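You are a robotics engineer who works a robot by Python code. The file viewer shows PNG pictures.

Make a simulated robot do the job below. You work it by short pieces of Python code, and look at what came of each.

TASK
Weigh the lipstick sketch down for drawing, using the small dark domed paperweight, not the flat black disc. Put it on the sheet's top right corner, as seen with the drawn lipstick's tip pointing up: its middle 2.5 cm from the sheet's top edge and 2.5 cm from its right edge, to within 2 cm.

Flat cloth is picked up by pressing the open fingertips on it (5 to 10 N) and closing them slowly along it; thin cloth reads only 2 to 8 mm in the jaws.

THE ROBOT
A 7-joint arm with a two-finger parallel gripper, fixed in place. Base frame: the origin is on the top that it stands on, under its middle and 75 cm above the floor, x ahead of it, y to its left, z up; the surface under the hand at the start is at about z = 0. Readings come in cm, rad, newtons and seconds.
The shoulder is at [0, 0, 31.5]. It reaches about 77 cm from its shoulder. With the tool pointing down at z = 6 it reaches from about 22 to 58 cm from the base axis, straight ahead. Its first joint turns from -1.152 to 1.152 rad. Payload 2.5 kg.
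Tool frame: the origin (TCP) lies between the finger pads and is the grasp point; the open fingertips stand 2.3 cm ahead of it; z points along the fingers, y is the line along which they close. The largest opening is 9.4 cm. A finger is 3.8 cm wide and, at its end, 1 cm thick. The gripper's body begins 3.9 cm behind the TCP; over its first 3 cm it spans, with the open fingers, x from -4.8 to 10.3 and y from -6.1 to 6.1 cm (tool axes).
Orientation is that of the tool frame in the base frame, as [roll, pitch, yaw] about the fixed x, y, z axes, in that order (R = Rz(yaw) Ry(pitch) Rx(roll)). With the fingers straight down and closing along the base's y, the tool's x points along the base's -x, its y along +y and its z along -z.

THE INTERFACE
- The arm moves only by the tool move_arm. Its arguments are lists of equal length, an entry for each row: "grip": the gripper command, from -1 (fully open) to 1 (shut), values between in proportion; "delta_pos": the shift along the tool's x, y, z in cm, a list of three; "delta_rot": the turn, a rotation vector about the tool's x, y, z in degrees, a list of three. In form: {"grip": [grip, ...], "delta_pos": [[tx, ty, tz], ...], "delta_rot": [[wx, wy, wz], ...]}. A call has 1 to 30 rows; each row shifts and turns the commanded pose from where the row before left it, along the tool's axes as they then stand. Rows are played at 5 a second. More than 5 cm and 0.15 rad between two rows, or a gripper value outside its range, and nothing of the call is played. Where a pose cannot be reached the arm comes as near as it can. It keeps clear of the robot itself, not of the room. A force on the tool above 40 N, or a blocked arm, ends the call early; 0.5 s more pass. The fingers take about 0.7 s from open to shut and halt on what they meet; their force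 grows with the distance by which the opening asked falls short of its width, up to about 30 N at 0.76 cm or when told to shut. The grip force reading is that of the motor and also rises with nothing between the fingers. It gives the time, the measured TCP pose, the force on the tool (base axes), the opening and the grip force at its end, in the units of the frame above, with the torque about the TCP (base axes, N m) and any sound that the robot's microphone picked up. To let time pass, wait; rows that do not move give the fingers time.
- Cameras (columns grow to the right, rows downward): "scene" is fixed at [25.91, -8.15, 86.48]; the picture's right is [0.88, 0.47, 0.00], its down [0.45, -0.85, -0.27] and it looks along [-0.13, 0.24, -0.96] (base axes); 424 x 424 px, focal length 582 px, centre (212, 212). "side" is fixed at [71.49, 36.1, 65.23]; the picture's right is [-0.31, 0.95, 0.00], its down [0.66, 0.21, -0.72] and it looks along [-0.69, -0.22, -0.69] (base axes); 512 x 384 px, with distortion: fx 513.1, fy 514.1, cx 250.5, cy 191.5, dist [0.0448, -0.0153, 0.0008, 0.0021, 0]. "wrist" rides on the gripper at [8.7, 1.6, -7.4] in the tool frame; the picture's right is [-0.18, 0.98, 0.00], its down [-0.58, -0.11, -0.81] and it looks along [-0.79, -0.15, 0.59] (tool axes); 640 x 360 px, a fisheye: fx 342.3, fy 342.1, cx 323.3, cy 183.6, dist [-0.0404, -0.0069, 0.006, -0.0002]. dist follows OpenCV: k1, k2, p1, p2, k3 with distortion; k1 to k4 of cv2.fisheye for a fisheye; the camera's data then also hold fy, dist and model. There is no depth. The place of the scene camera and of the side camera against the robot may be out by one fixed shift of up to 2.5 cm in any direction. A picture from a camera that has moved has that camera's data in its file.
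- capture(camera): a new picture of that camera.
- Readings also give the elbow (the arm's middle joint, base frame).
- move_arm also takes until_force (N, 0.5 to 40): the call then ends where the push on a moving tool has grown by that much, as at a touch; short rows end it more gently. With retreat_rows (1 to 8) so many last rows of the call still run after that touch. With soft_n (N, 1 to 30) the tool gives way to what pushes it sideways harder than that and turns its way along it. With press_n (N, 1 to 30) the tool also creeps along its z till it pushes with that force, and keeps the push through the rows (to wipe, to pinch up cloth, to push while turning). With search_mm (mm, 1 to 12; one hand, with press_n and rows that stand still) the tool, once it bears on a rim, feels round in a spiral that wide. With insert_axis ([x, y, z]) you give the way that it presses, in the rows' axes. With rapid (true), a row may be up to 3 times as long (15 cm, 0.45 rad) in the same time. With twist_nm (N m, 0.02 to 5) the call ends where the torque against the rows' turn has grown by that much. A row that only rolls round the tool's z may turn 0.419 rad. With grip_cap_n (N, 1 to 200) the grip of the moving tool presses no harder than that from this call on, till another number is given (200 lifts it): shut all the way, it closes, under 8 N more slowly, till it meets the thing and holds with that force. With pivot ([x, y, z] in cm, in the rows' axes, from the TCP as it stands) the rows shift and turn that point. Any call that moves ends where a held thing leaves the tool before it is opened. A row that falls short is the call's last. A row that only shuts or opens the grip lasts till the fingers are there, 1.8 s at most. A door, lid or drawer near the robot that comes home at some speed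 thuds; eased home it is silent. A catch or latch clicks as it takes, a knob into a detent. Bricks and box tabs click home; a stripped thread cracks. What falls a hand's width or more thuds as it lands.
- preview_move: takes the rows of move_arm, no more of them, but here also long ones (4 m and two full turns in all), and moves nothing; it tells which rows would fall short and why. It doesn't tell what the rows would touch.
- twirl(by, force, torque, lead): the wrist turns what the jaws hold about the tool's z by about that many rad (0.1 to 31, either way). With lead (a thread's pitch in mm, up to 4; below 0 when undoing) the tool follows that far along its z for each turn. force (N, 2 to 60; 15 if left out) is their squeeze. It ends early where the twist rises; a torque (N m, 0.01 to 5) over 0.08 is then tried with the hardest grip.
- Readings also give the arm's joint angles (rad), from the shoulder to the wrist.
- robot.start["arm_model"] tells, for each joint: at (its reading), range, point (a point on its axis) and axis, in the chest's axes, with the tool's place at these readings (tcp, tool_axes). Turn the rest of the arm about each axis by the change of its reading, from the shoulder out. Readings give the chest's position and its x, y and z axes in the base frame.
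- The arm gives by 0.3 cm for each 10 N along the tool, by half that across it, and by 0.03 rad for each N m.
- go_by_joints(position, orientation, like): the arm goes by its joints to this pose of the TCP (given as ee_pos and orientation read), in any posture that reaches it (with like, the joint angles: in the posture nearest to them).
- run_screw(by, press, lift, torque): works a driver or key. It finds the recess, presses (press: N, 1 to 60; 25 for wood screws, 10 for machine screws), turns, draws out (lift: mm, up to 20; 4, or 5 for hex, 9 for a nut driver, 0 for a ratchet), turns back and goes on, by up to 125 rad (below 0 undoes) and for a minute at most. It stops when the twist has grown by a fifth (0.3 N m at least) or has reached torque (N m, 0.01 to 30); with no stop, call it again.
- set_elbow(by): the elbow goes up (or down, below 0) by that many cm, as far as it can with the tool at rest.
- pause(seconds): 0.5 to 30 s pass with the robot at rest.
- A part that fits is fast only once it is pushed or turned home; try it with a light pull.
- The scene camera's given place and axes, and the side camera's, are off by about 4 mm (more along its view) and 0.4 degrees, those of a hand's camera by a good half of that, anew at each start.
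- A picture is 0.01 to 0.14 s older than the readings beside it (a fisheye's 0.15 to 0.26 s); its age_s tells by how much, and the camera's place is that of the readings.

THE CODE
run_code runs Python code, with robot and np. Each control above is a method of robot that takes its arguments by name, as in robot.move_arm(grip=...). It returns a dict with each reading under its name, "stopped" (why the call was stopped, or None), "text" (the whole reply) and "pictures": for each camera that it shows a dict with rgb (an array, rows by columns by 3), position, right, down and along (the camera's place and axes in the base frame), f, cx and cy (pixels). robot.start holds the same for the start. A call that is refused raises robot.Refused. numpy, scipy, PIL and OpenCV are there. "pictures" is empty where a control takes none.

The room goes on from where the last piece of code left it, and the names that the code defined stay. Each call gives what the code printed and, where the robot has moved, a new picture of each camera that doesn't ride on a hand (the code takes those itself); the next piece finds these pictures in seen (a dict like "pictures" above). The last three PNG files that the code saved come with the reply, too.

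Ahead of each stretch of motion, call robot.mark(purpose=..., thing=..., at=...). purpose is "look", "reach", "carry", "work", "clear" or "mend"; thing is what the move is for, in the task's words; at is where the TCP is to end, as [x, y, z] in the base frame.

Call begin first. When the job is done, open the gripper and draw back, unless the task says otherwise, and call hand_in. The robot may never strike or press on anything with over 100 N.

Request:
begin()

```text
The code runs in /workdir/runs/start0.
t: 0.0
ee_pos: [20.15, 25.47, 29.68]
orientation: [-3.141, 0.0, -3.14]
contact_force: [-0.6, 0.1, 0.2]
torque: [0.01, 0.01, 0.01]
gripper_width: 9.39
gripper_force: 0.0
joint angles: [-0.841, 0.108, 0.063, 2.046, -0.009, 0.988, 0.908]
elbow: [3.85, 4.66, 61.07]
chest position: [0.04, 0.03, 31.43]
chest axes: [[1.0, 0.0002, 0.0], [-0.0002, 1.0, 0.0], [0.0, 0.0, 1.0]]
at 0 s; pictures: scene, side
```

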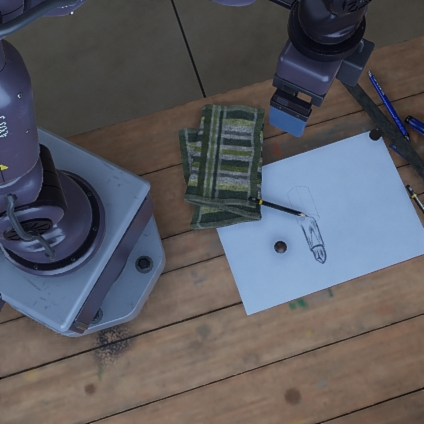

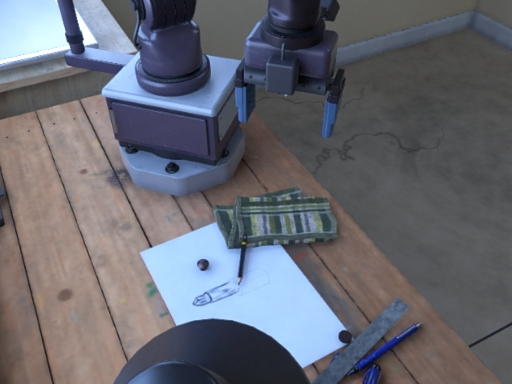

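```python
from PIL import Image
import cv2
P=robot.start['pictures']
print(P.keys())
for k,v in P.items():
    print(k,{a:b for a,b in v.items() if a!='rgb'})
w=robot.capture(camera='wrist')
print(w.keys())
W=w['pictures']['wrist']
print({a:b for a,b in W.items() if a!='rgb'})
Image.fromarray(W['rgb']).resize((1280,720),Image.LANCZOS).save('w.png')
Image.fromarray(P['scene']['rgb']).crop((180,90,424,334)).resize((1220,1220),Image.BICUBIC).save('s.png')
Image.fromarray(P['side']['rgb']).crop((120,170,420,384)).resize((1200,856),Image.BICUBIC).save('d.png')
print(robot.start['arm_model'])
```

```text
dict_keys(['scene', 'wrist', 'side'])
scene {'position': array([25.91, -8.15, 86.48]), 'right': array([0.8846, 0.4664, 0.    ]), 'down': array([ 0.449 , -0.8515, -0.2708]), 'along': array([-0.1263,  0.2395, -0.9626]), 'f': 582.5, 'cx': 212.0, 'cy': 212.0, 'age_s': 0.046}
wrist {'position': array([11.43, 27.09, 37.21]), 'right': array([1.845e-01, 9.828e-01, 7.000e-04]), 'down': array([ 0.5808, -0.1097,  0.8066]), 'along': array([ 0.7928, -0.1484, -0.5911]), 'f': 342.3, 'cx': 323.3, 'cy': 183.6, 'fy': 342.1, 'dist': array([-0.0404, -0.0069,  0.006 , -0.0002]), 'model': 'fisheye', 'age_s': 0.188}
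side {'position': array([71.49, 36.1 , 65.23]), 'right': array([-0.3094,  0.9509,  0.    ]), 'down': array([ 0.6583,  0.2142, -0.7217]), 'along': array([-0.6862, -0.2233, -0.6923]), 'f': 513.1, 'cx': 250.5, 'cy': 191.5, 'fy': 514.1, 'dist': array([ 0.0448, -0.0153,  0.0008,  0.0021,  0.    ]), 'model': 'radial', 'age_s': 0.075}
dict_keys(['stopped', 'text', 'taken', 'pictures'])
{'position': array([11.43, 27.09, 37.21]), 'right': array([1.845e-01, 9.828e-01, 7.000e-04]), 'down': array([ 0.5808, -0.1097,  0.8066]), 'along': array([ 0.7928, -0.1484, -0.5911]), 'f': 342.3, 'cx': 323.3, 'cy': 183.6, 'fy': 342.1, 'dist': array([-0.0404, -0.0069,  0.006 , -0.0002]), 'model': 'fisheye', 'age_s': 0.188}
{'at': [-0.84038, 0.10891, 0.06336, 2.04518, -0.0082, 0.98768, 0.90775], 'range': [[-1.11701, 1.11701], [-1.46608, 2.05949], [-2.56563, 2.56563], [0.03491, 2.56563], [-2.86234, 2.86234], [-2.00713, 2.00713], [-3.00197, 3.00197]], 'point': [[0.0, 0.0, -11.5], [0.0, 0.0, 0.0], [0.65, 0.73, 8.95], [3.86, 4.57, 29.53], [9.73, 12.06, 26.52], [20.21, 25.48, 15.29], [20.21, 25.48, 8.89]], 'axis': [[0.0, 0.0, -1.0], [-0.7449, 0.6672, 0.0], [0.0726, 0.081, 0.9941], [-0.7854, 0.6189, 0.0069], [0.5136, 0.658, -0.5507], [-0.7883, 0.6153, 0.0], [0.0, 0.0, -1.0]], 'slides': [False, False, False, False, False, False, False], 'tcp': [20.21, 25.48, -1.81], 'tool_axes': [[-1.0, -0.0002, 0.0], [-0.0002, 1.0, 0.0], [0.0, 0.0, -1.0]]}
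at 0 s; pictures: w.png, s.png, d.png
```

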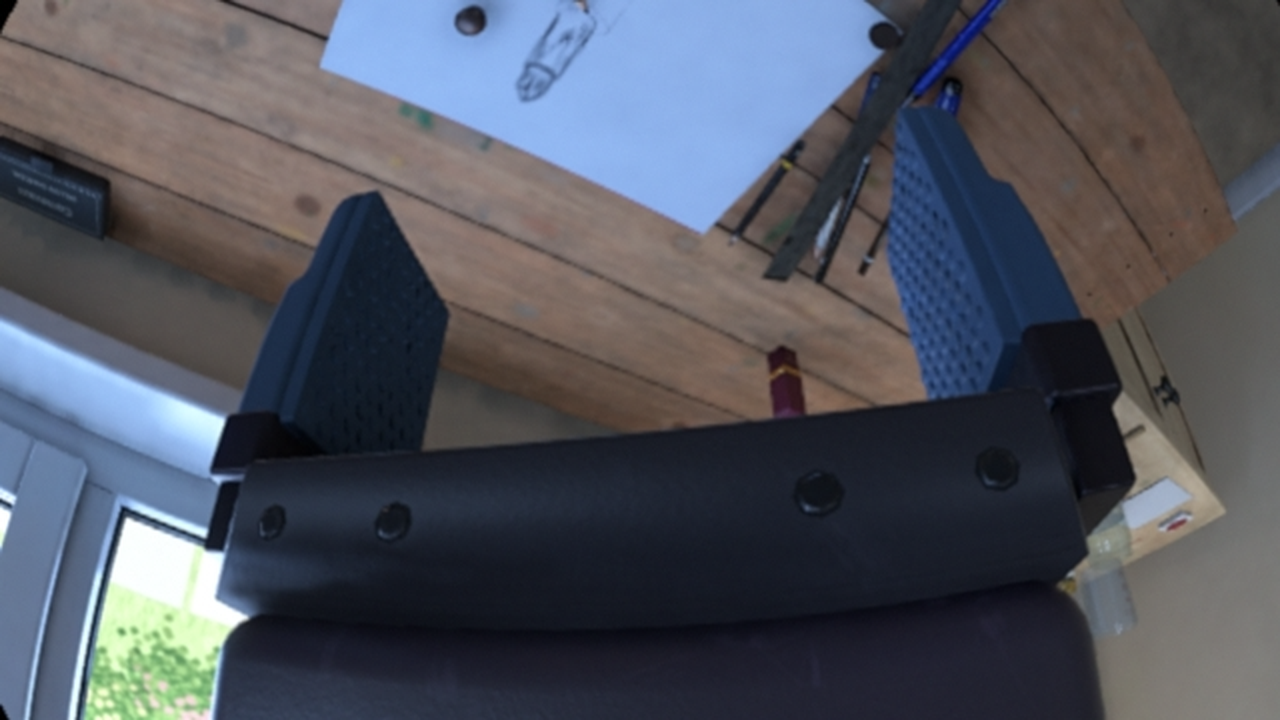

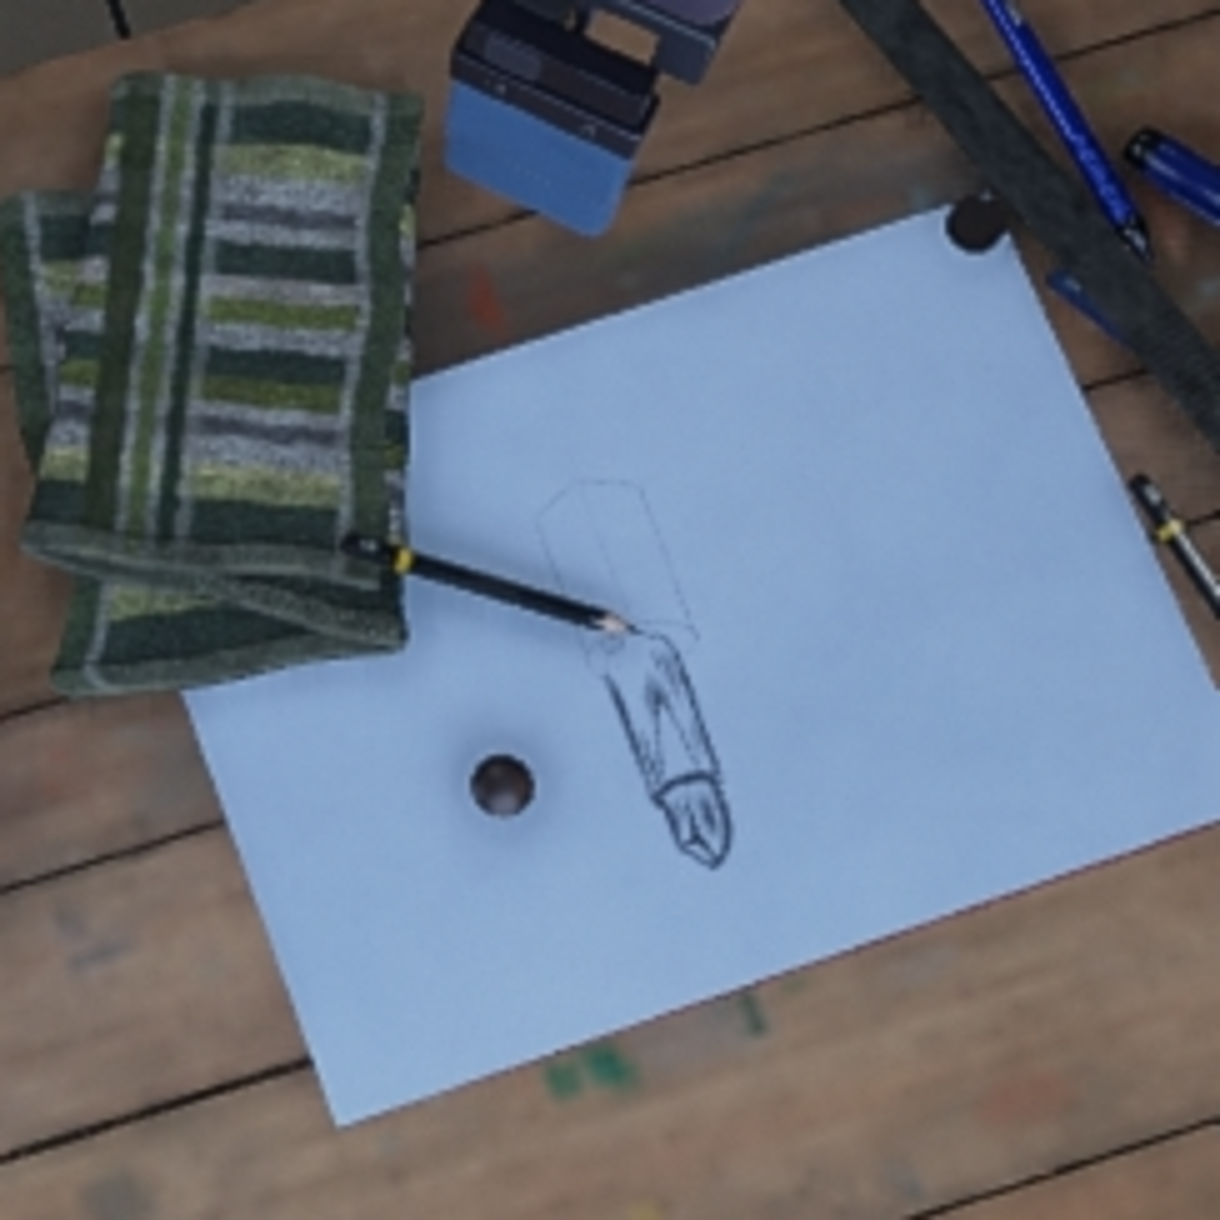

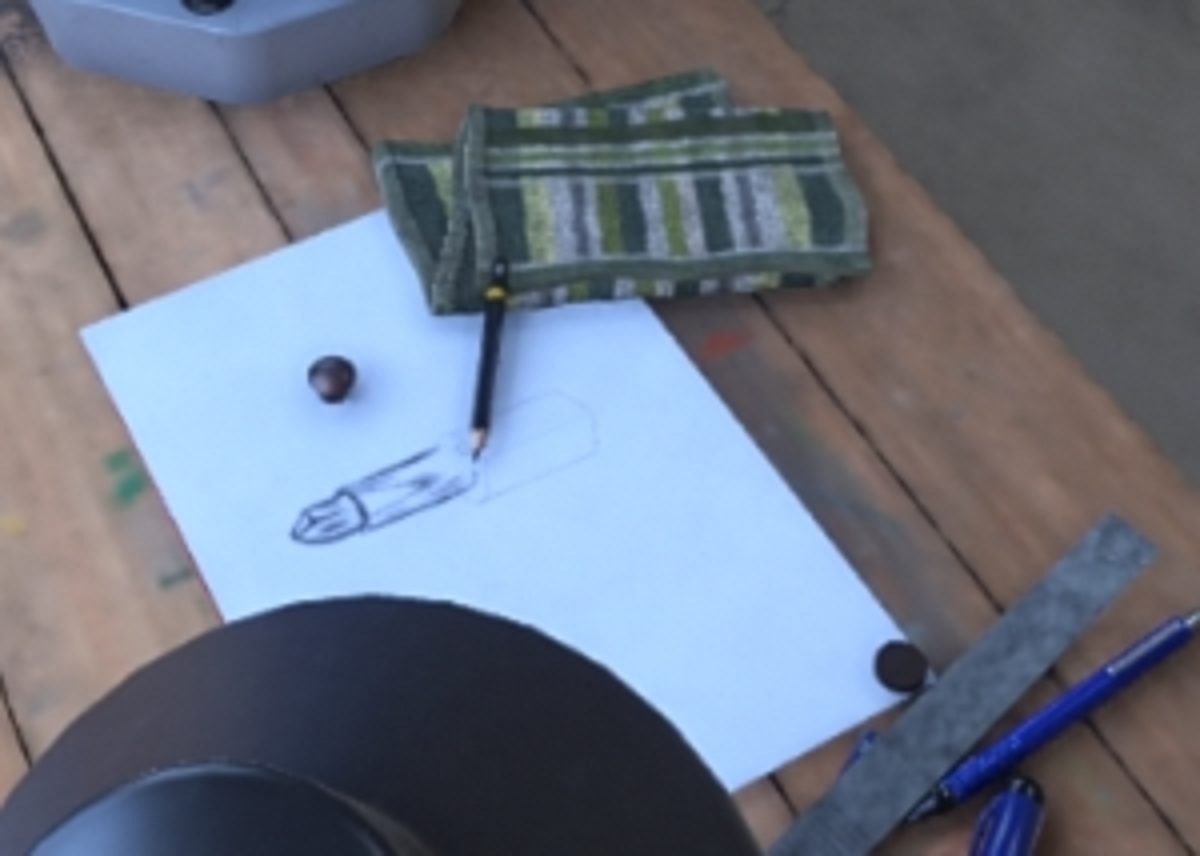

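```python
def ray(c,u,v):
    if c.get('model')=='fisheye':
        K=np.array([[c['f'],0,c['cx']],[0,c['fy'],c['cy']],[0,0,1.]])
        x,y=cv2.fisheye.undistortPoints(np.array([[[u,v]]],float),K,np.array(c['dist'],float)).ravel()
    elif 'dist' in c:
        K=np.array([[c['f'],0,c['cx']],[0,c['fy'],c['cy']],[0,0,1.]])
        x,y=cv2.undistortPoints(np.array([[[u,v]]],float),K,np.array(c['dist'],float)).ravel()
    else:
        x,y=(u-c['cx'])/c['f'],(v-c['cy'])/c['f']
    d=x*np.array(c['right'])+y*np.array(c['down'])+np.array(c['along'])
    return np.array(c['position'],float),d/np.linalg.norm(d)
def onz(c,u,v,z=0):
    o,d=ray(c,u,v); return o+d*(z-o[2])/d[2]
def proj(c,p):
    q=np.array(p,float)-c['position']; X=np.array([q@c['right'],q@c['down'],q@c['along']])
    K=np.array([[c['f'],0,c['cx']],[0,c.get('fy',c['f']),c['cy']],[0,0,1.]])
    if c.get('model')=='fisheye':
        return cv2.fisheye.projectPoints(X.reshape(1,1,3),np.zeros(3),np.zeros(3),K,np.array(c['dist'],float))[0].ravel()
    return cv2.projectPoints(X.reshape(1,1,3),np.zeros(3),np.zeros(3),K,np.array(c.get('dist',np.zeros(5)),float))[0].ravel()
def tri(rs):
    A=np.zeros((3,3));b=np.zeros(3)
    for o,d in rs:
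        M=np.eye(3)-np.outer(d,d);A+=M;b+=M@o
    p=np.linalg.solve(A,b)
    return p,[np.linalg.norm(np.cross(p-o,d)) for o,d in rs]
np.set_printoptions(precision=2,suppress=True)
S,D=P['scene'],P['side']
sp=lambda x,y:(180+x/5-.5,90+y/5-.5)
dp=lambda x,y:(120+x/4-.5,170+y/4-.5)
wp=lambda x,y:(x/2-.5,y/2-.5)
F={'corner':(sp(337,1128),dp(79,331),wp(321,67)),
'dome':(sp(502,785),dp(331,379),wp(470,20)),
'disc':(sp(977,223),dp(901,666),wp(885,36)),
'tip':(sp(716,868),dp(291,535),wp(522,100)),
'green':(sp(610,1065),dp(128,488),wp(424,119))}
for k,(a,b,c) in F.items():
    print(k,onz(S,*a),onz(D,*b),onz(W,*c),tri([ray(S,*a),ray(D,*b)]),tri([ray(S,*a),ray(W,*c)]))
print('other corner',onz(W,*wp(703,234)))
for p in [(184,690),(1219,820),(412,380),(1219,690),(1008,235)]: print(onz(S,*sp(*p)))
def crop(c,u,v,r,s=12):
    return Image.fromarray(c['rgb']).crop((int(u-r),int(v-r),int(u+r),int(v+r))).resize((2*r*s,2*r*s),Image.BICUBIC)
im=Image.new('RGB',(1440,960))
for j,k in enumerate(['dome','disc']):
  for i,(c,p) in enumerate(zip([S,D,W],F[k])):
    im.paste(crop(c,*p,20),(480*i,480*j))
im.save('c.png')
Image.fromarray(D['rgb']).resize((1280,960),Image.BICUBIC).save('d.png')
```

```text
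corner [26.44  1.84  0.  ] [26.04  2.21  0.  ] [25.36  3.22  0.  ] (array([26.26,  2.04,  0.03]), [np.float64(0.2666782720925018), np.float64(0.2666782720925008)]) (array([26.28,  1.99, -2.02]), [np.float64(0.18530172342697615), np.float64(0.18530172342697254)])
dome [26.21 13.36  0.  ] [25.17 12.91  0.  ] [25.43 13.89  0.  ] (array([26.1 , 13.21,  1.15]), [np.float64(0.16178086670895442), np.float64(0.16178086670894834)]) (array([26.05, 13.56, -1.2 ]), [np.float64(0.19091265919025446), np.float64(0.1909126591902531)])
disc [31.61 37.01  0.  ] [30.72 36.82  0.  ] [30.63 38.1   0.  ] (array([31.45, 36.68,  0.96]), [np.float64(0.17686585948187383), np.float64(0.1768658594818675)]) (array([31.89, 38.68, -2.73]), [np.float64(0.23619674940234356), np.float64(0.23619674940234575)])
tip [33.03 14.07  0.  ] [32.42 14.22  0.  ] [31.84 15.26  0.  ] (array([32.83, 14.17,  0.39]), [np.float64(0.25592645117680785), np.float64(0.25592645117680185)]) (array([33.15, 14.59, -2.25]), [np.float64(0.0860376789452289), np.float64(0.08603767894522783)])
green [32.74  7.25  0.  ] [32.38  7.5   0.  ] [31.5   8.47  0.  ] (array([32.59,  7.39,  0.09]), [np.float64(0.21480813059123632), np.float64(0.21480813059124432)]) (array([32.76,  7.51, -2.06]), [np.float64(0.17117377335162648), np.float64(0.1711737733516241)])
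other corner [45.68 24.83  0.  ]
[16.3  11.49  0.  ]
[45.87 22.5   0.  ]
[17.97 23.78  0.  ]
[44.33 26.27  0.  ]
[32.65 37.1   0.  ]
at 0 s; pictures: c.png, d.png
```

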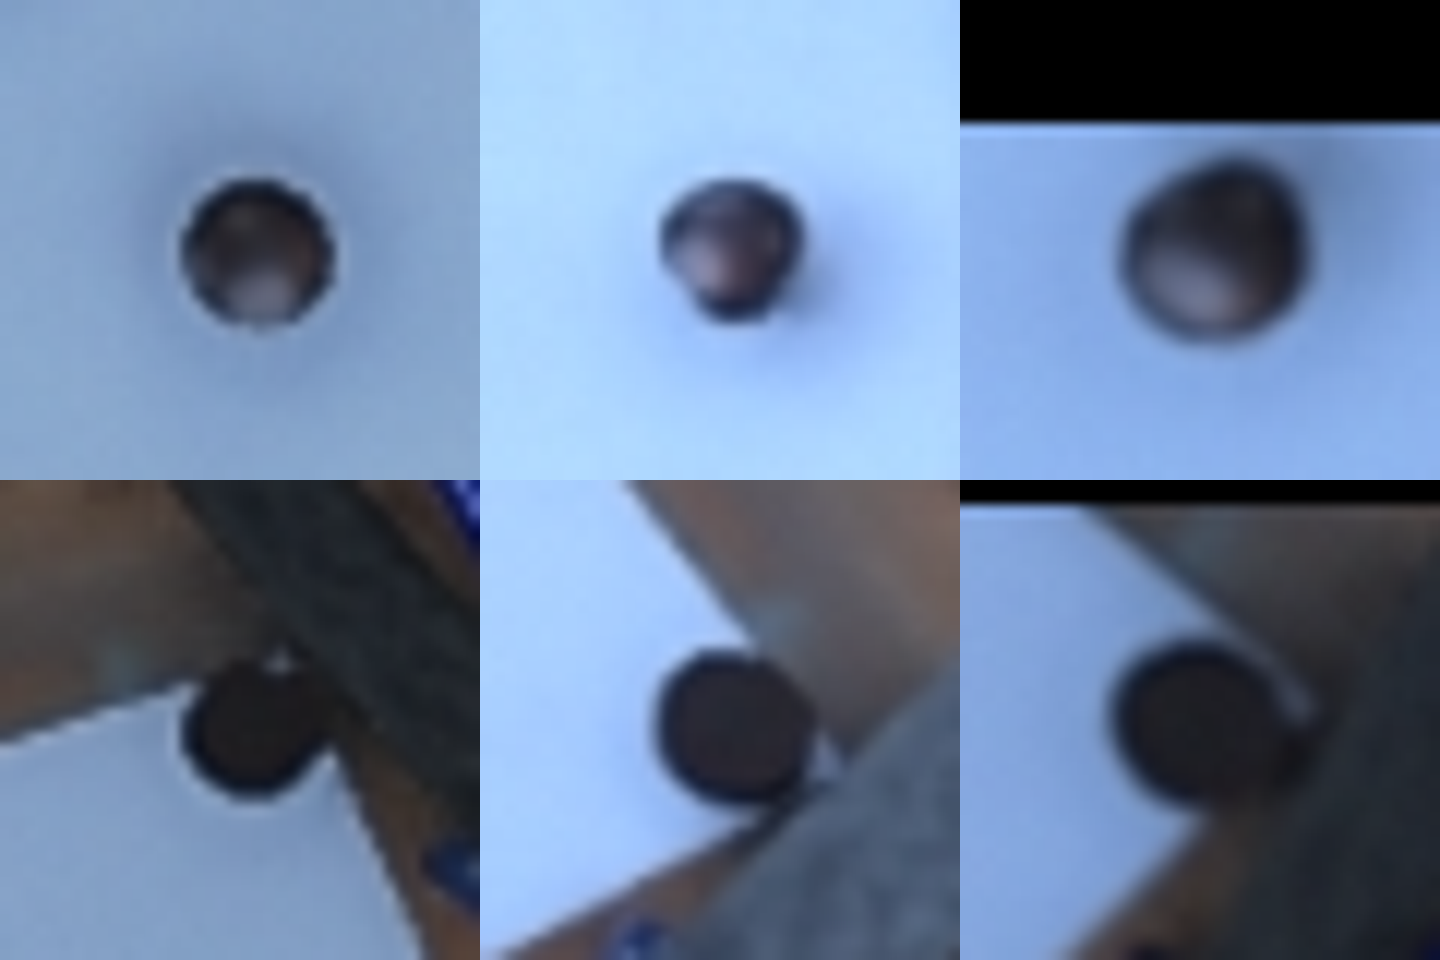

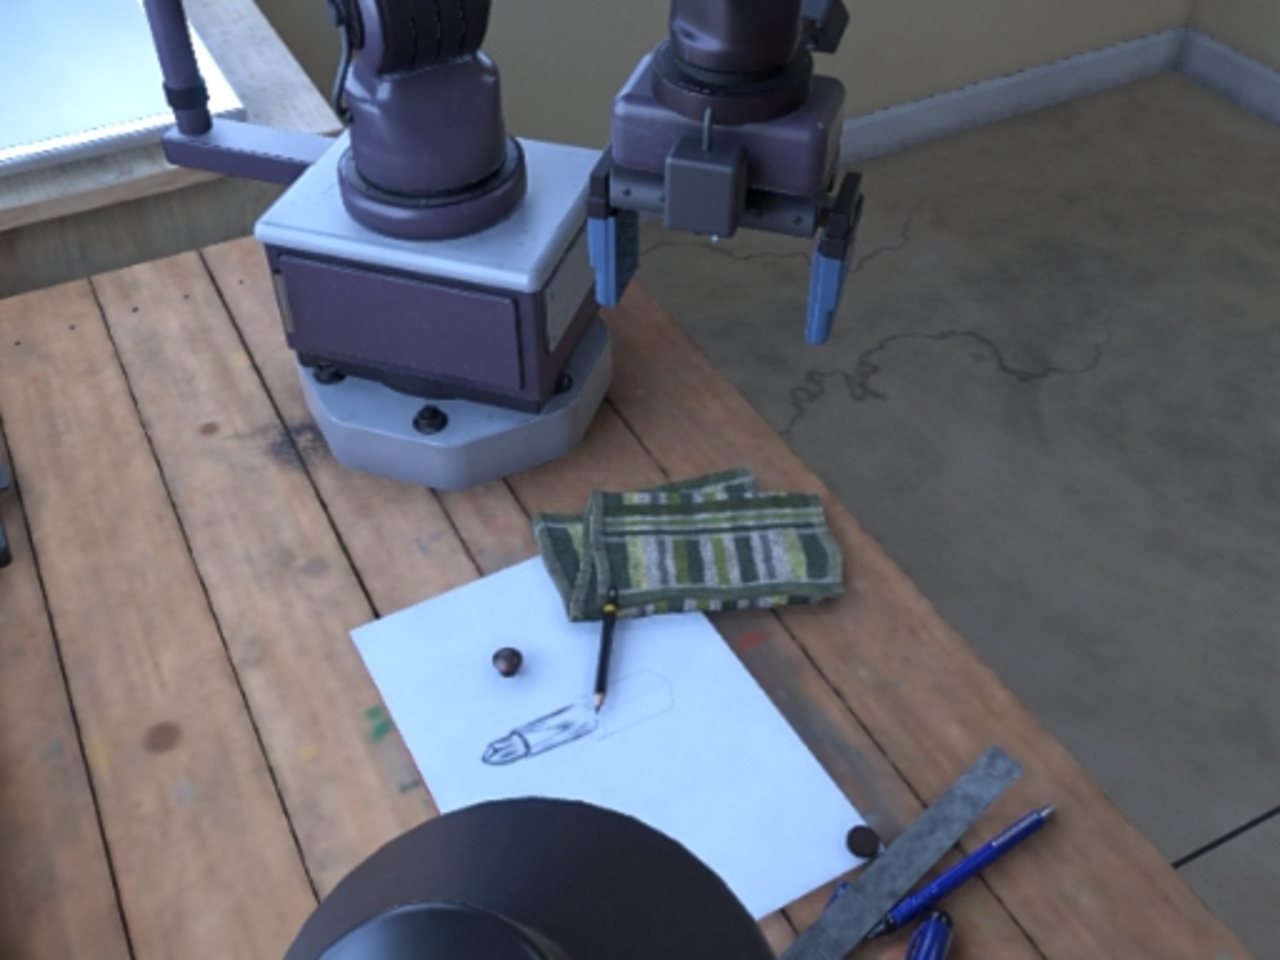

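```python
from scipy.spatial.transform import Rotation as Rot
Rdown=np.array([[-1,0,0],[0,1,0],[0,0,-1.]])
state=dict(robot.start)
def pose(r=None):
    r=r or state
    return np.array(r['ee_pos'],float),Rot.from_euler('xyz',r['orientation']).as_matrix()
def rows(pts,grips,Rt=Rdown):
    p,R=pose(); n=len(pts)
    rv=Rot.from_matrix(R.T@Rt).as_rotvec()/n
    dp_,dr=[],[]
    for q in pts:
        dp_.append((R.T@(np.array(q)-p)).tolist()); dr.append(np.degrees(rv).tolist())
        R=R@Rot.from_rotvec(rv).as_matrix(); p=np.array(q)
    g=list(map(float,grips)) if np.ndim(grips) else [float(grips)]*n
    return dict(grip=g,delta_pos=dp_,delta_rot=dr)
def bez(ctrl,n):
    out=[]
    for t in np.arange(1,n+1)/n:
        s=t*t*(3-2*t); c=[np.array(x,float) for x in ctrl]
        while len(c)>1: c=[a+(b-a)*s for a,b in zip(c,c[1:])]
        out.append(c[0])
    return out
def go(a,**k):
    global state
    r=robot.move_arm(**a,**k); state=r; print(r['text']); return r
print('pencil',onz(S,*sp(635,630)),onz(S,*sp(345,545),2))
print(robot.preview_move(**rows([[25.1,14.4,7.5],[25.1,14.4,2.6],[25.1,14.4,6],[25.2,6.7,6],[25.2,6.7,2.6],[25.2,6.7,15]],0))['text'])
```

```text
pencil [27.7  19.66  0.  ] [18.73 17.33  2.  ]
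every row is in reach
at 0 s; pictures: scene, side
```

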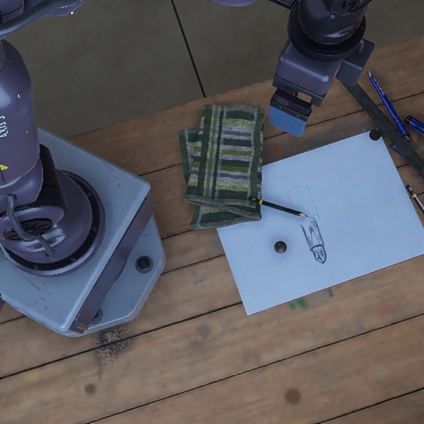

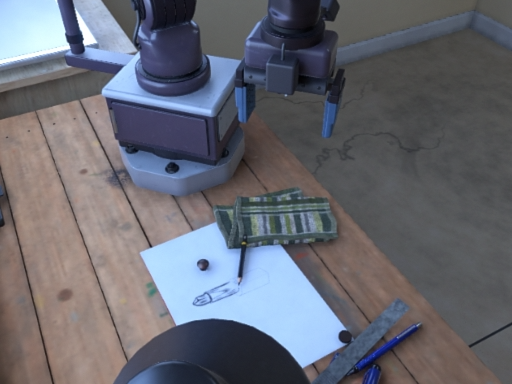

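```python
robot.mark(purpose='reach',thing='small dark domed paperweight',at=[25.1,14.4,2.6])
p,_=pose()
n=14
r=go(rows(bez([p,[25.1,14.4,19],[25.1,14.4,7.0]],n),np.r_[np.linspace(-0.88,0.1,10),[0.1]*4]))
W1=robot.capture(camera='wrist')['pictures']['wrist']
Image.fromarray(W1['rgb']).resize((1280,720),Image.BICUBIC).save('w.png')
```

```text
t: 3.2
ee_pos: [25.17, 14.45, 7.13]
orientation: [-3.14, -0.004, -3.141]
contact_force: [0.6, -0.5, 0.1]
torque: [0.01, -0.03, 0.02]
gripper_width: 4.19
gripper_force: 0.1
joint angles: [-0.531, 0.681, -0.01, 2.281, 0.038, 0.183, 0.485]
elbow: [18.09, 10.58, 53.15]
joints allow a turn about the tool's z of: [3.491, -4.712]
chest position: [0.04, 0.03, 31.43]
chest axes: [[1.0, 0.0, 0.0], [0.0, 1.0, 0.0], [0.0, 0.0, 1.0]]
at 3 s; pictures: scene, side, w.png
```

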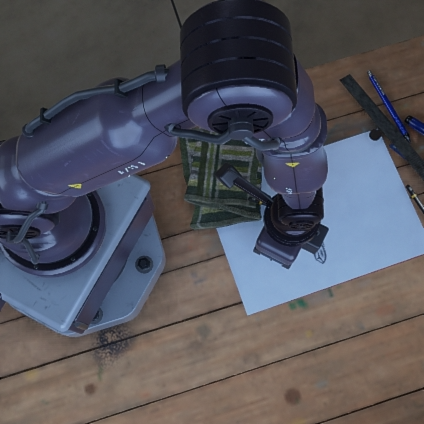

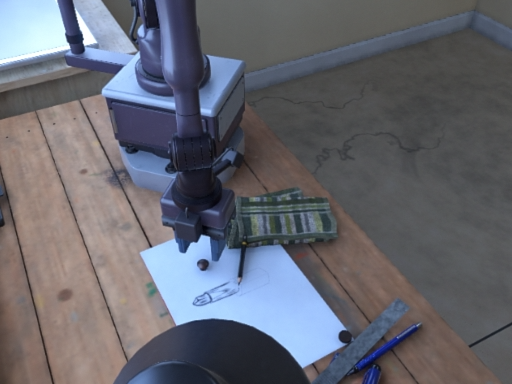

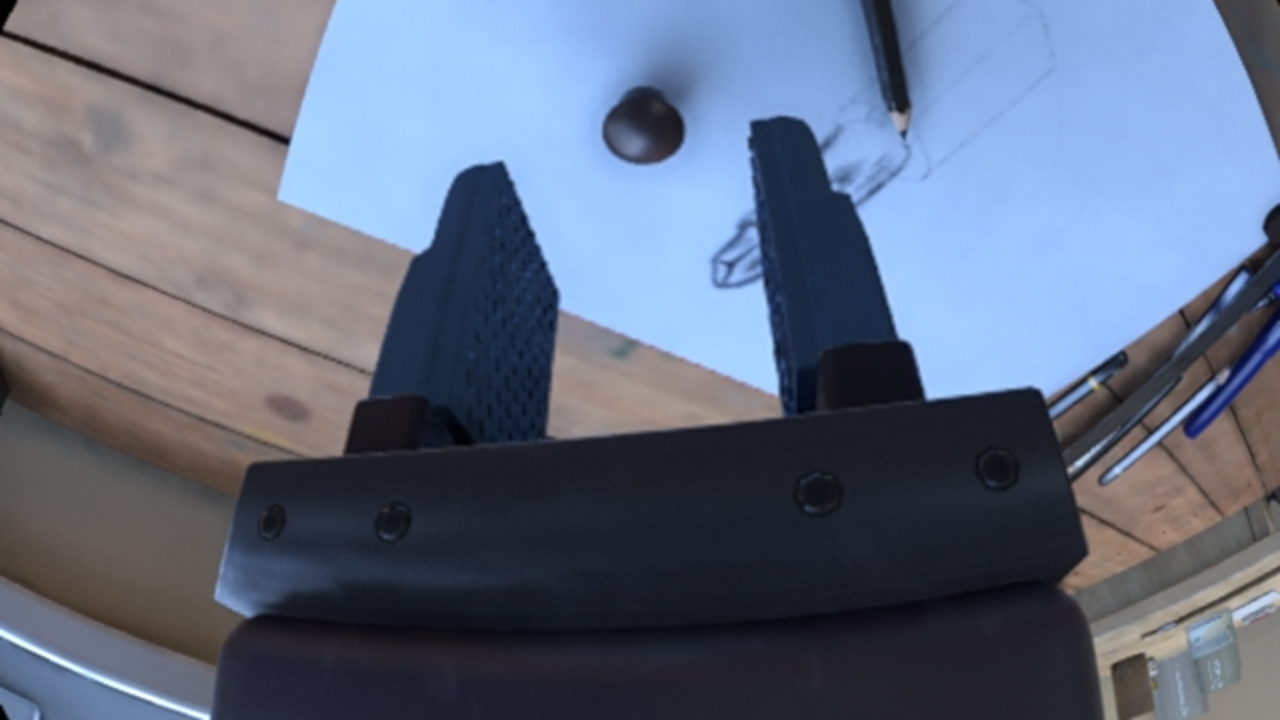

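```python
W1=robot.capture(camera='wrist')['pictures']['wrist']
for k,a,b in [('corner',wp(321,67),wp(278,199)),('dome',wp(470,21),wp(643,129)),('tip',wp(522,100),wp(716,287)),('knot',wp(307,205),wp(288,407))]:
    print(k,tri([ray(W,*a),ray(W1,*b)]),onz(W1,*b))
for z in (0.8,1,1.2,1.4,1.6): print(z,onz(W1,*wp(643,129),z),np.linalg.norm(onz(W1,*wp(602,129),z)-onz(W1,*wp(685,129),z)))
print('foot near edge',onz(W1,*wp(644,86)))
C=onz(W1,*wp(278,199))
for q in [(333,0),(305,100),(415,252),(565,311),(775,393)]:
    e=onz(W1,*wp(*q))-C; print(e,np.degrees(np.arctan2(e[1],e[0])))
crop(W1,321,63,40,12).save('c.png')
```

```text
corner (array([25.17,  3.32,  0.3 ]), [np.float64(0.10855998674299608), np.float64(0.10855998674299482)]) [25.29  2.96  0.  ]
dome (array([25.24, 14.11,  0.73]), [np.float64(0.020293270275390896), np.float64(0.020293270275398144)]) [25.72 14.    0.  ]
tip (array([31.95, 15.16, -0.12]), [np.float64(0.058014683429283), np.float64(0.058014683429277715)]) [31.86 15.12  0.  ]
knot (array([36.02, -4.14, -0.28]), [np.float64(0.05262717808615079), np.float64(0.05262717808614687)]) [35.63 -3.81  0.  ]
0.8 [25.21 14.11  0.8 ] 1.9628530837146962
1 [25.08 14.13  1.  ] 1.9342191948202432
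1.2 [24.95 14.16  1.2 ] 1.9055853059257923
1.4 [24.82 14.19  1.4 ] 1.876951417031341
1.6 [24.69 14.21  1.6 ] 1.8483175281368887
foot near edge [24.47 14.26  0.  ]
[-5.21  4.73  0.  ] 137.76543314737094
[-2.82  2.68  0.  ] 136.47218981501914
[ 3.23  3.43 -0.  ] 46.72859614098004
[ 6.81  7.24 -0.  ] 46.75068566015214
[12.79 13.77  0.  ] 47.124596442450155
at 3 s; pictures: c.png
```

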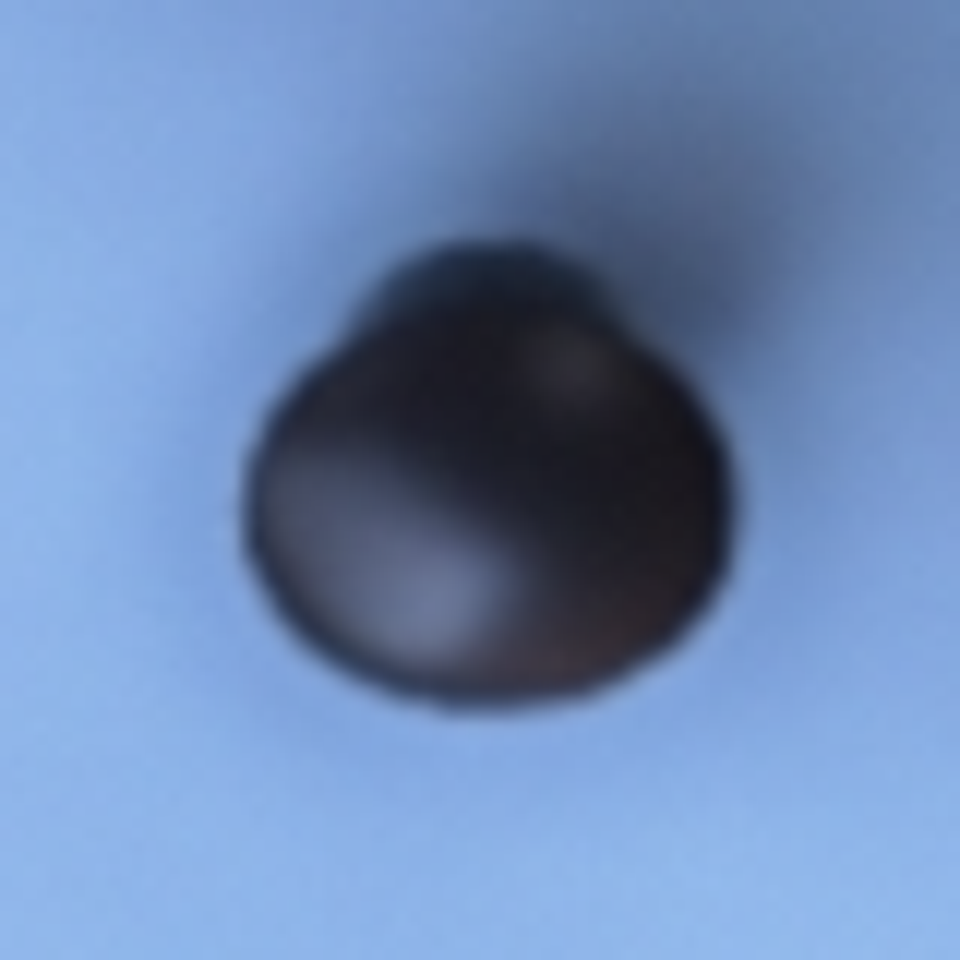

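```python
robot.mark(purpose='reach',thing='small dark domed paperweight',at=[25.05,14.15,2.65])
p,_=pose()
r=go(rows(bez([p,[25.05,14.15,4.8],[25.05,14.15,2.65]],8),0.1),until_force=4)
if not r['stopped']:
    r=go(dict(grip=[1,1],delta_pos=[[0,0,0]]*2,delta_rot=[[0,0,0]]*2),grip_cap_n=10)
W2=robot.capture(camera='wrist')['pictures']['wrist']
Image.fromarray(W2['rgb']).resize((1280,720),Image.BICUBIC).save('w.png')
```

```text
t: 6.0
ee_pos: [25.11, 14.13, 2.67]
orientation: [3.141, 0.004, -3.14]
contact_force: [-0.1, 0.5, -0.6]
torque: [0.0, 0.0, -0.02]
gripper_width: 4.19
gripper_force: 0.1
joint angles: [-0.518, 0.84, -0.003, 2.241, 0.038, 0.058, 0.476]
elbow: [21.03, 12.04, 49.09]
joints allow a turn about the tool's z of: [3.84, -4.887]
chest position: [0.04, 0.03, 31.43]
chest axes: [[1.0, 0.0, 0.0], [0.0, 1.0, 0.0], [0.0, 0.0, 1.0]]
stopped in row 8: the force on the tool changed by as much as was asked; the commanded pose now lies on the row's line, as far along as the tool got
at 6 s; pictures: scene, side, w.png
```

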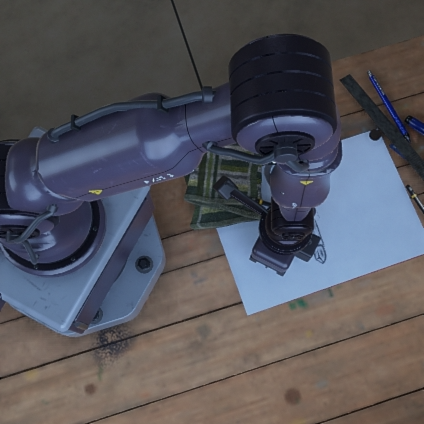

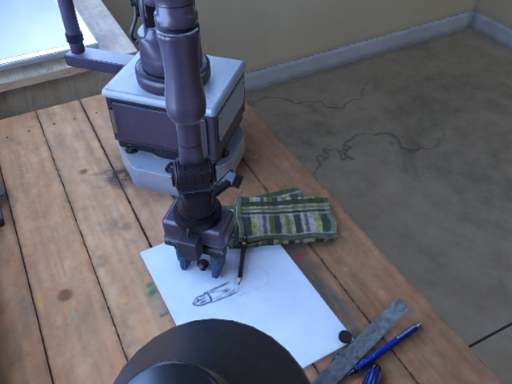

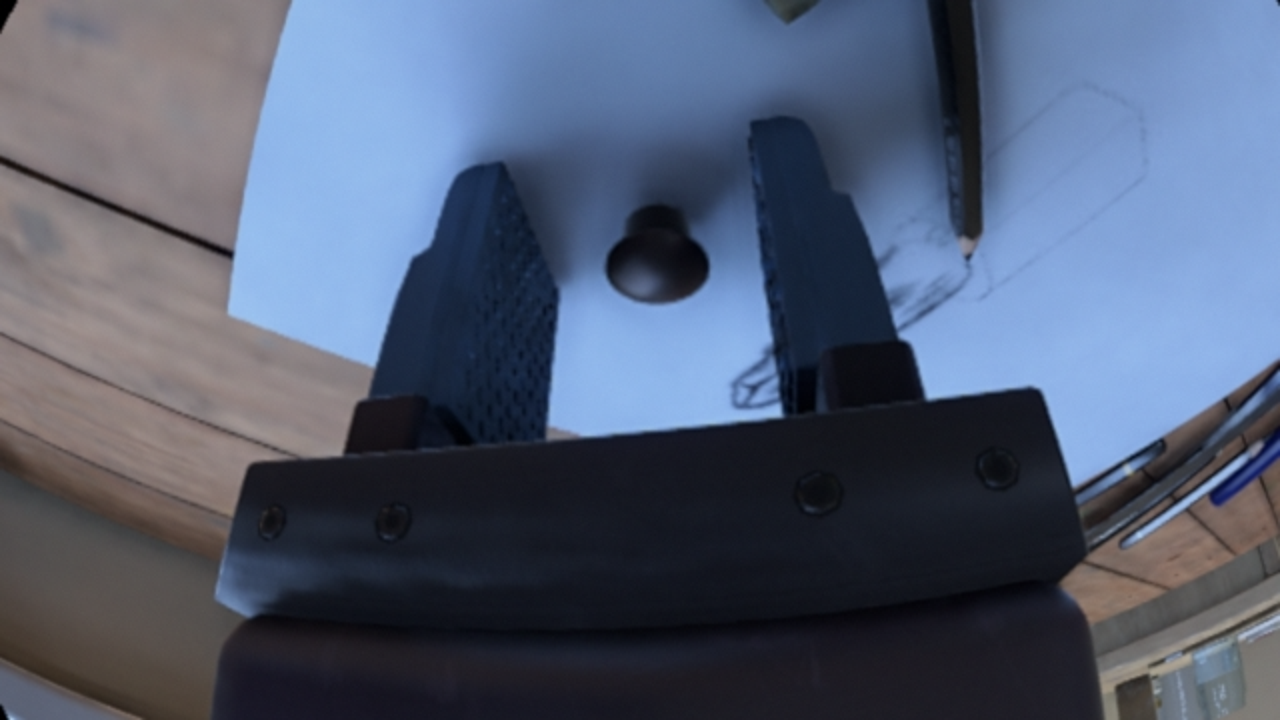

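```python
print(tri([ray(W1,*wp(643,131)),ray(W2,*wp(657,266))]), tri([ray(W1,*wp(278,199)),ray(W2,*wp(228,314))]))
r=go(dict(grip=[0.2,1,1],delta_pos=[[0,0,-0.15],[0,0,0],[0,0,0]],delta_rot=[[0,0,0]]*3),grip_cap_n=10)
W3=robot.capture(camera='wrist')['pictures']['wrist']
Image.fromarray(W3['rgb']).resize((1280,720),Image.BICUBIC).save('w.png')
```

```text
(array([25.17, 14.17,  0.95]), [np.float64(0.053851012018251314), np.float64(0.05385101201825238)]) (array([25.43,  2.83, -0.18]), [np.float64(0.04204023828605975), np.float64(0.04204023828606059)])
t: 8.3
ee_pos: [25.03, 14.26, 2.73]
orientation: [3.141, 0.004, -3.14]
contact_force: [0.7, -0.5, 0.4]
mean force: [-0.37, 0.36, -0.12]
torque: [-0.02, 0.01, 0.02]
gripper_width: 1.85
gripper_force: 8.5
joint angles: [-0.518, 0.836, -0.003, 2.243, 0.038, 0.059, 0.476]
elbow: [20.82, 11.96, 49.58]
joints allow a turn about the tool's z of: [3.84, -4.712]
chest position: [0.04, 0.03, 31.43]
chest axes: [[1.0, 0.0, 0.0], [0.0, 1.0, 0.0], [0.0, 0.0, 1.0]]
at 8 s; pictures: scene, side, w.png
```

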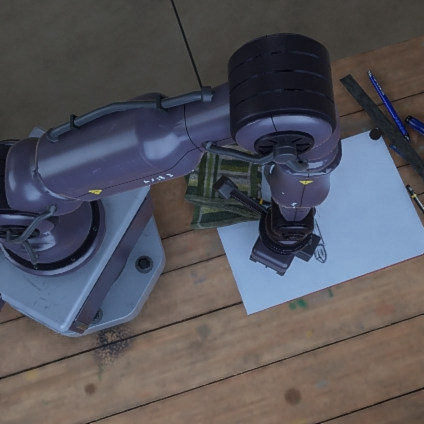

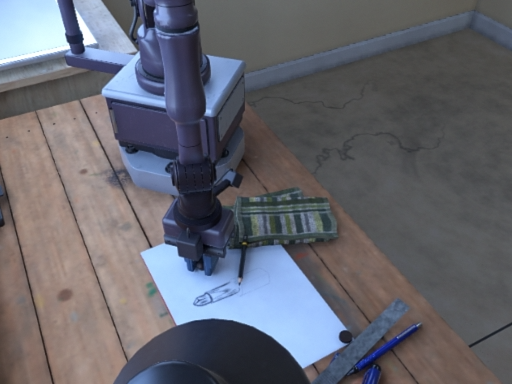

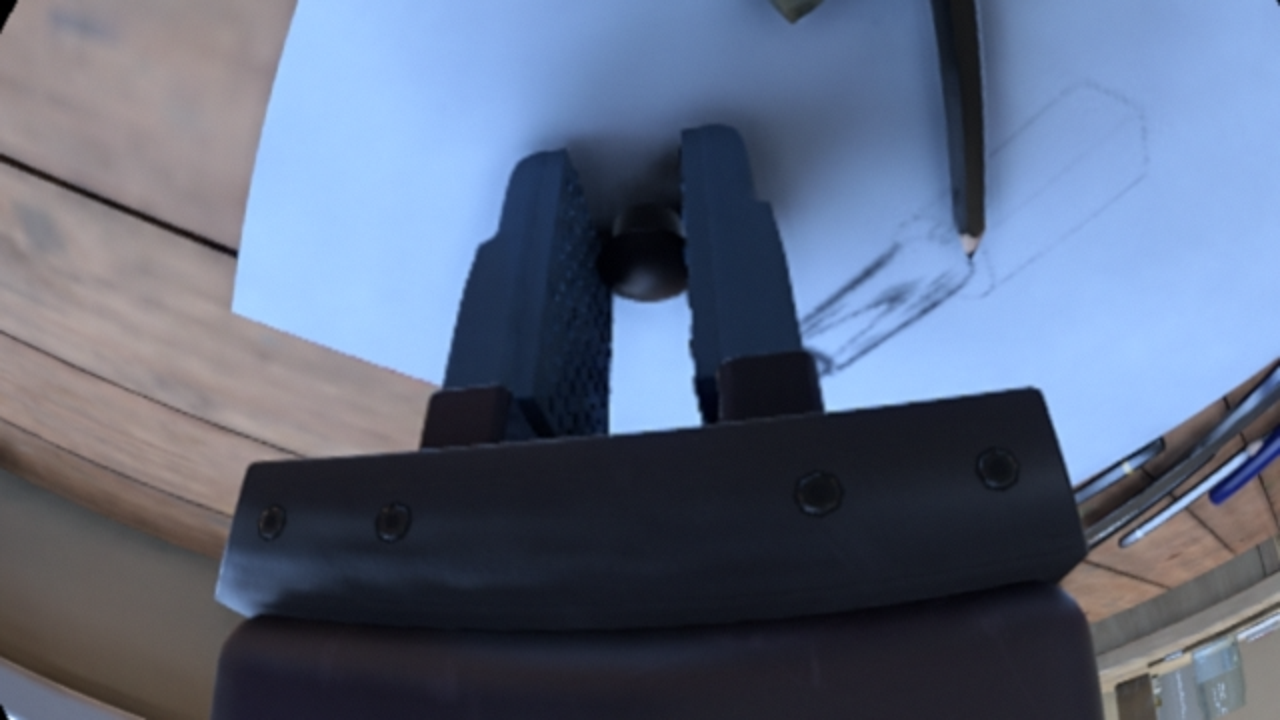

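```python
a=np.radians(47); T=np.array([25.3,3.05])+2.5*np.array([np.cos(a)-np.sin(a),np.sin(a)+np.cos(a)])
print(T)
tx,ty=T[0]-0.08,T[1]+0.05
robot.mark(purpose='carry',thing='small dark domed paperweight',at=[tx,ty,2.72])
p,_=pose()
r=go(rows(bez([p,p+[0,0,4.5],[tx,ty,7.5],[tx,ty,3.4]],11),1))
if not r['stopped'] and r['gripper_width']>1.5:
    p,_=pose()
    r=go(rows([p+(np.array([tx,ty,2.68])-p)*s for s in (0.35,0.6,0.8,0.92,1)],1),until_force=2)
W4=robot.capture(camera='wrist')['pictures']['wrist']
Image.fromarray(W4['rgb']).resize((1280,720),Image.BICUBIC).save('w.png')
```

```text
[25.18  6.58]
t: 10.9
ee_pos: [25.14, 6.56, 3.38]
orientation: [3.138, 0.001, 3.136]
contact_force: [-0.1, -0.7, -1.0]
torque: [-0.01, -0.06, 0.01]
gripper_width: 1.81
gripper_force: 8.4
joint angles: [-0.251, 0.798, 0.003, 2.353, -0.065, -0.01, 0.323]
elbow: [22.63, 5.84, 50.47]
joints allow a turn about the tool's z of: [4.363, -4.887]
chest position: [0.04, 0.03, 31.43]
chest axes: [[1.0, 0.0, 0.0], [0.0, 1.0, 0.0], [0.0, 0.0, 1.0]]
t: 12.1
ee_pos: [24.97, 6.47, 2.76]
orientation: [3.139, 0.001, -3.138]
contact_force: [0.0, -0.9, -0.6]
torque: [-0.02, 0.0, 0.04]
gripper_width: 1.81
gripper_force: 8.5
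joint angles: [-0.251, 0.822, 0.002, 2.344, -0.068, -0.026, 0.318]
elbow: [23.14, 5.76, 49.9]
joints allow a turn about the tool's z of: [4.363, -4.887]
chest position: [0.04, 0.03, 31.43]
chest axes: [[1.0, 0.0, 0.0], [0.0, 1.0, 0.0], [0.0, 0.0, 1.0]]
at 12 s; pictures: scene, side, w.png
```

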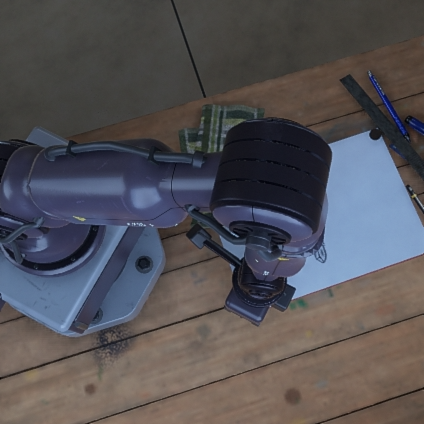

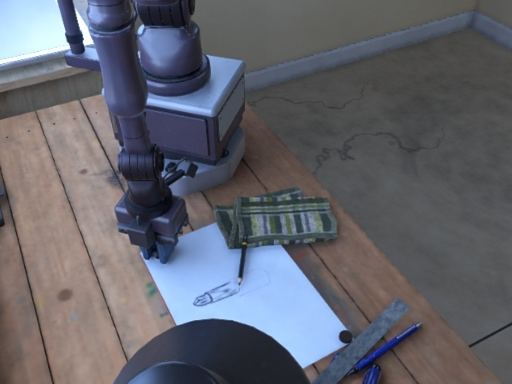

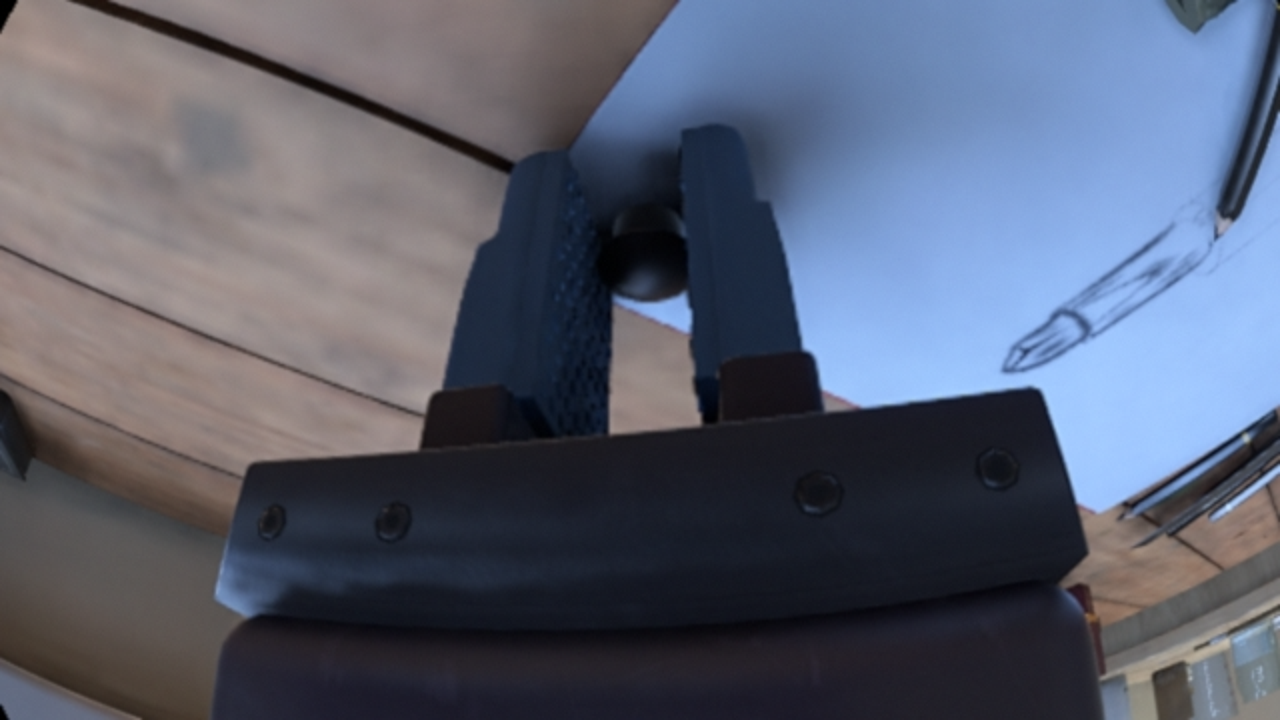

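```python
r=go(dict(grip=[1]*4,delta_pos=[[0,0,0.06]]*4,delta_rot=[[0,0,0]]*4),until_force=1.5)
W4=robot.capture(camera='wrist')['pictures']['wrist']
Image.fromarray(W4['rgb']).resize((1280,720),Image.BICUBIC).save('w.png')
```

```text
t: 13.1
ee_pos: [24.96, 6.48, 2.71]
orientation: [3.139, 0.001, -3.138]
contact_force: [0.3, 0.0, 0.5]
torque: [-0.02, -0.01, 0.01]
gripper_width: 1.81
gripper_force: 8.5
joint angles: [-0.253, 0.824, 0.002, 2.344, -0.068, -0.028, 0.318]
elbow: [22.82, 5.97, 49.98]
joints allow a turn about the tool's z of: [4.363, -4.887]
chest position: [0.04, 0.03, 31.43]
chest axes: [[1.0, 0.0, 0.0], [0.0, 1.0, 0.0], [0.0, 0.0, 1.0]]
stopped in row 2: the force on the tool changed by as much as was asked; the commanded pose now lies on the row's line, as far along as the tool got
at 13 s; pictures: scene, side, w.png
```

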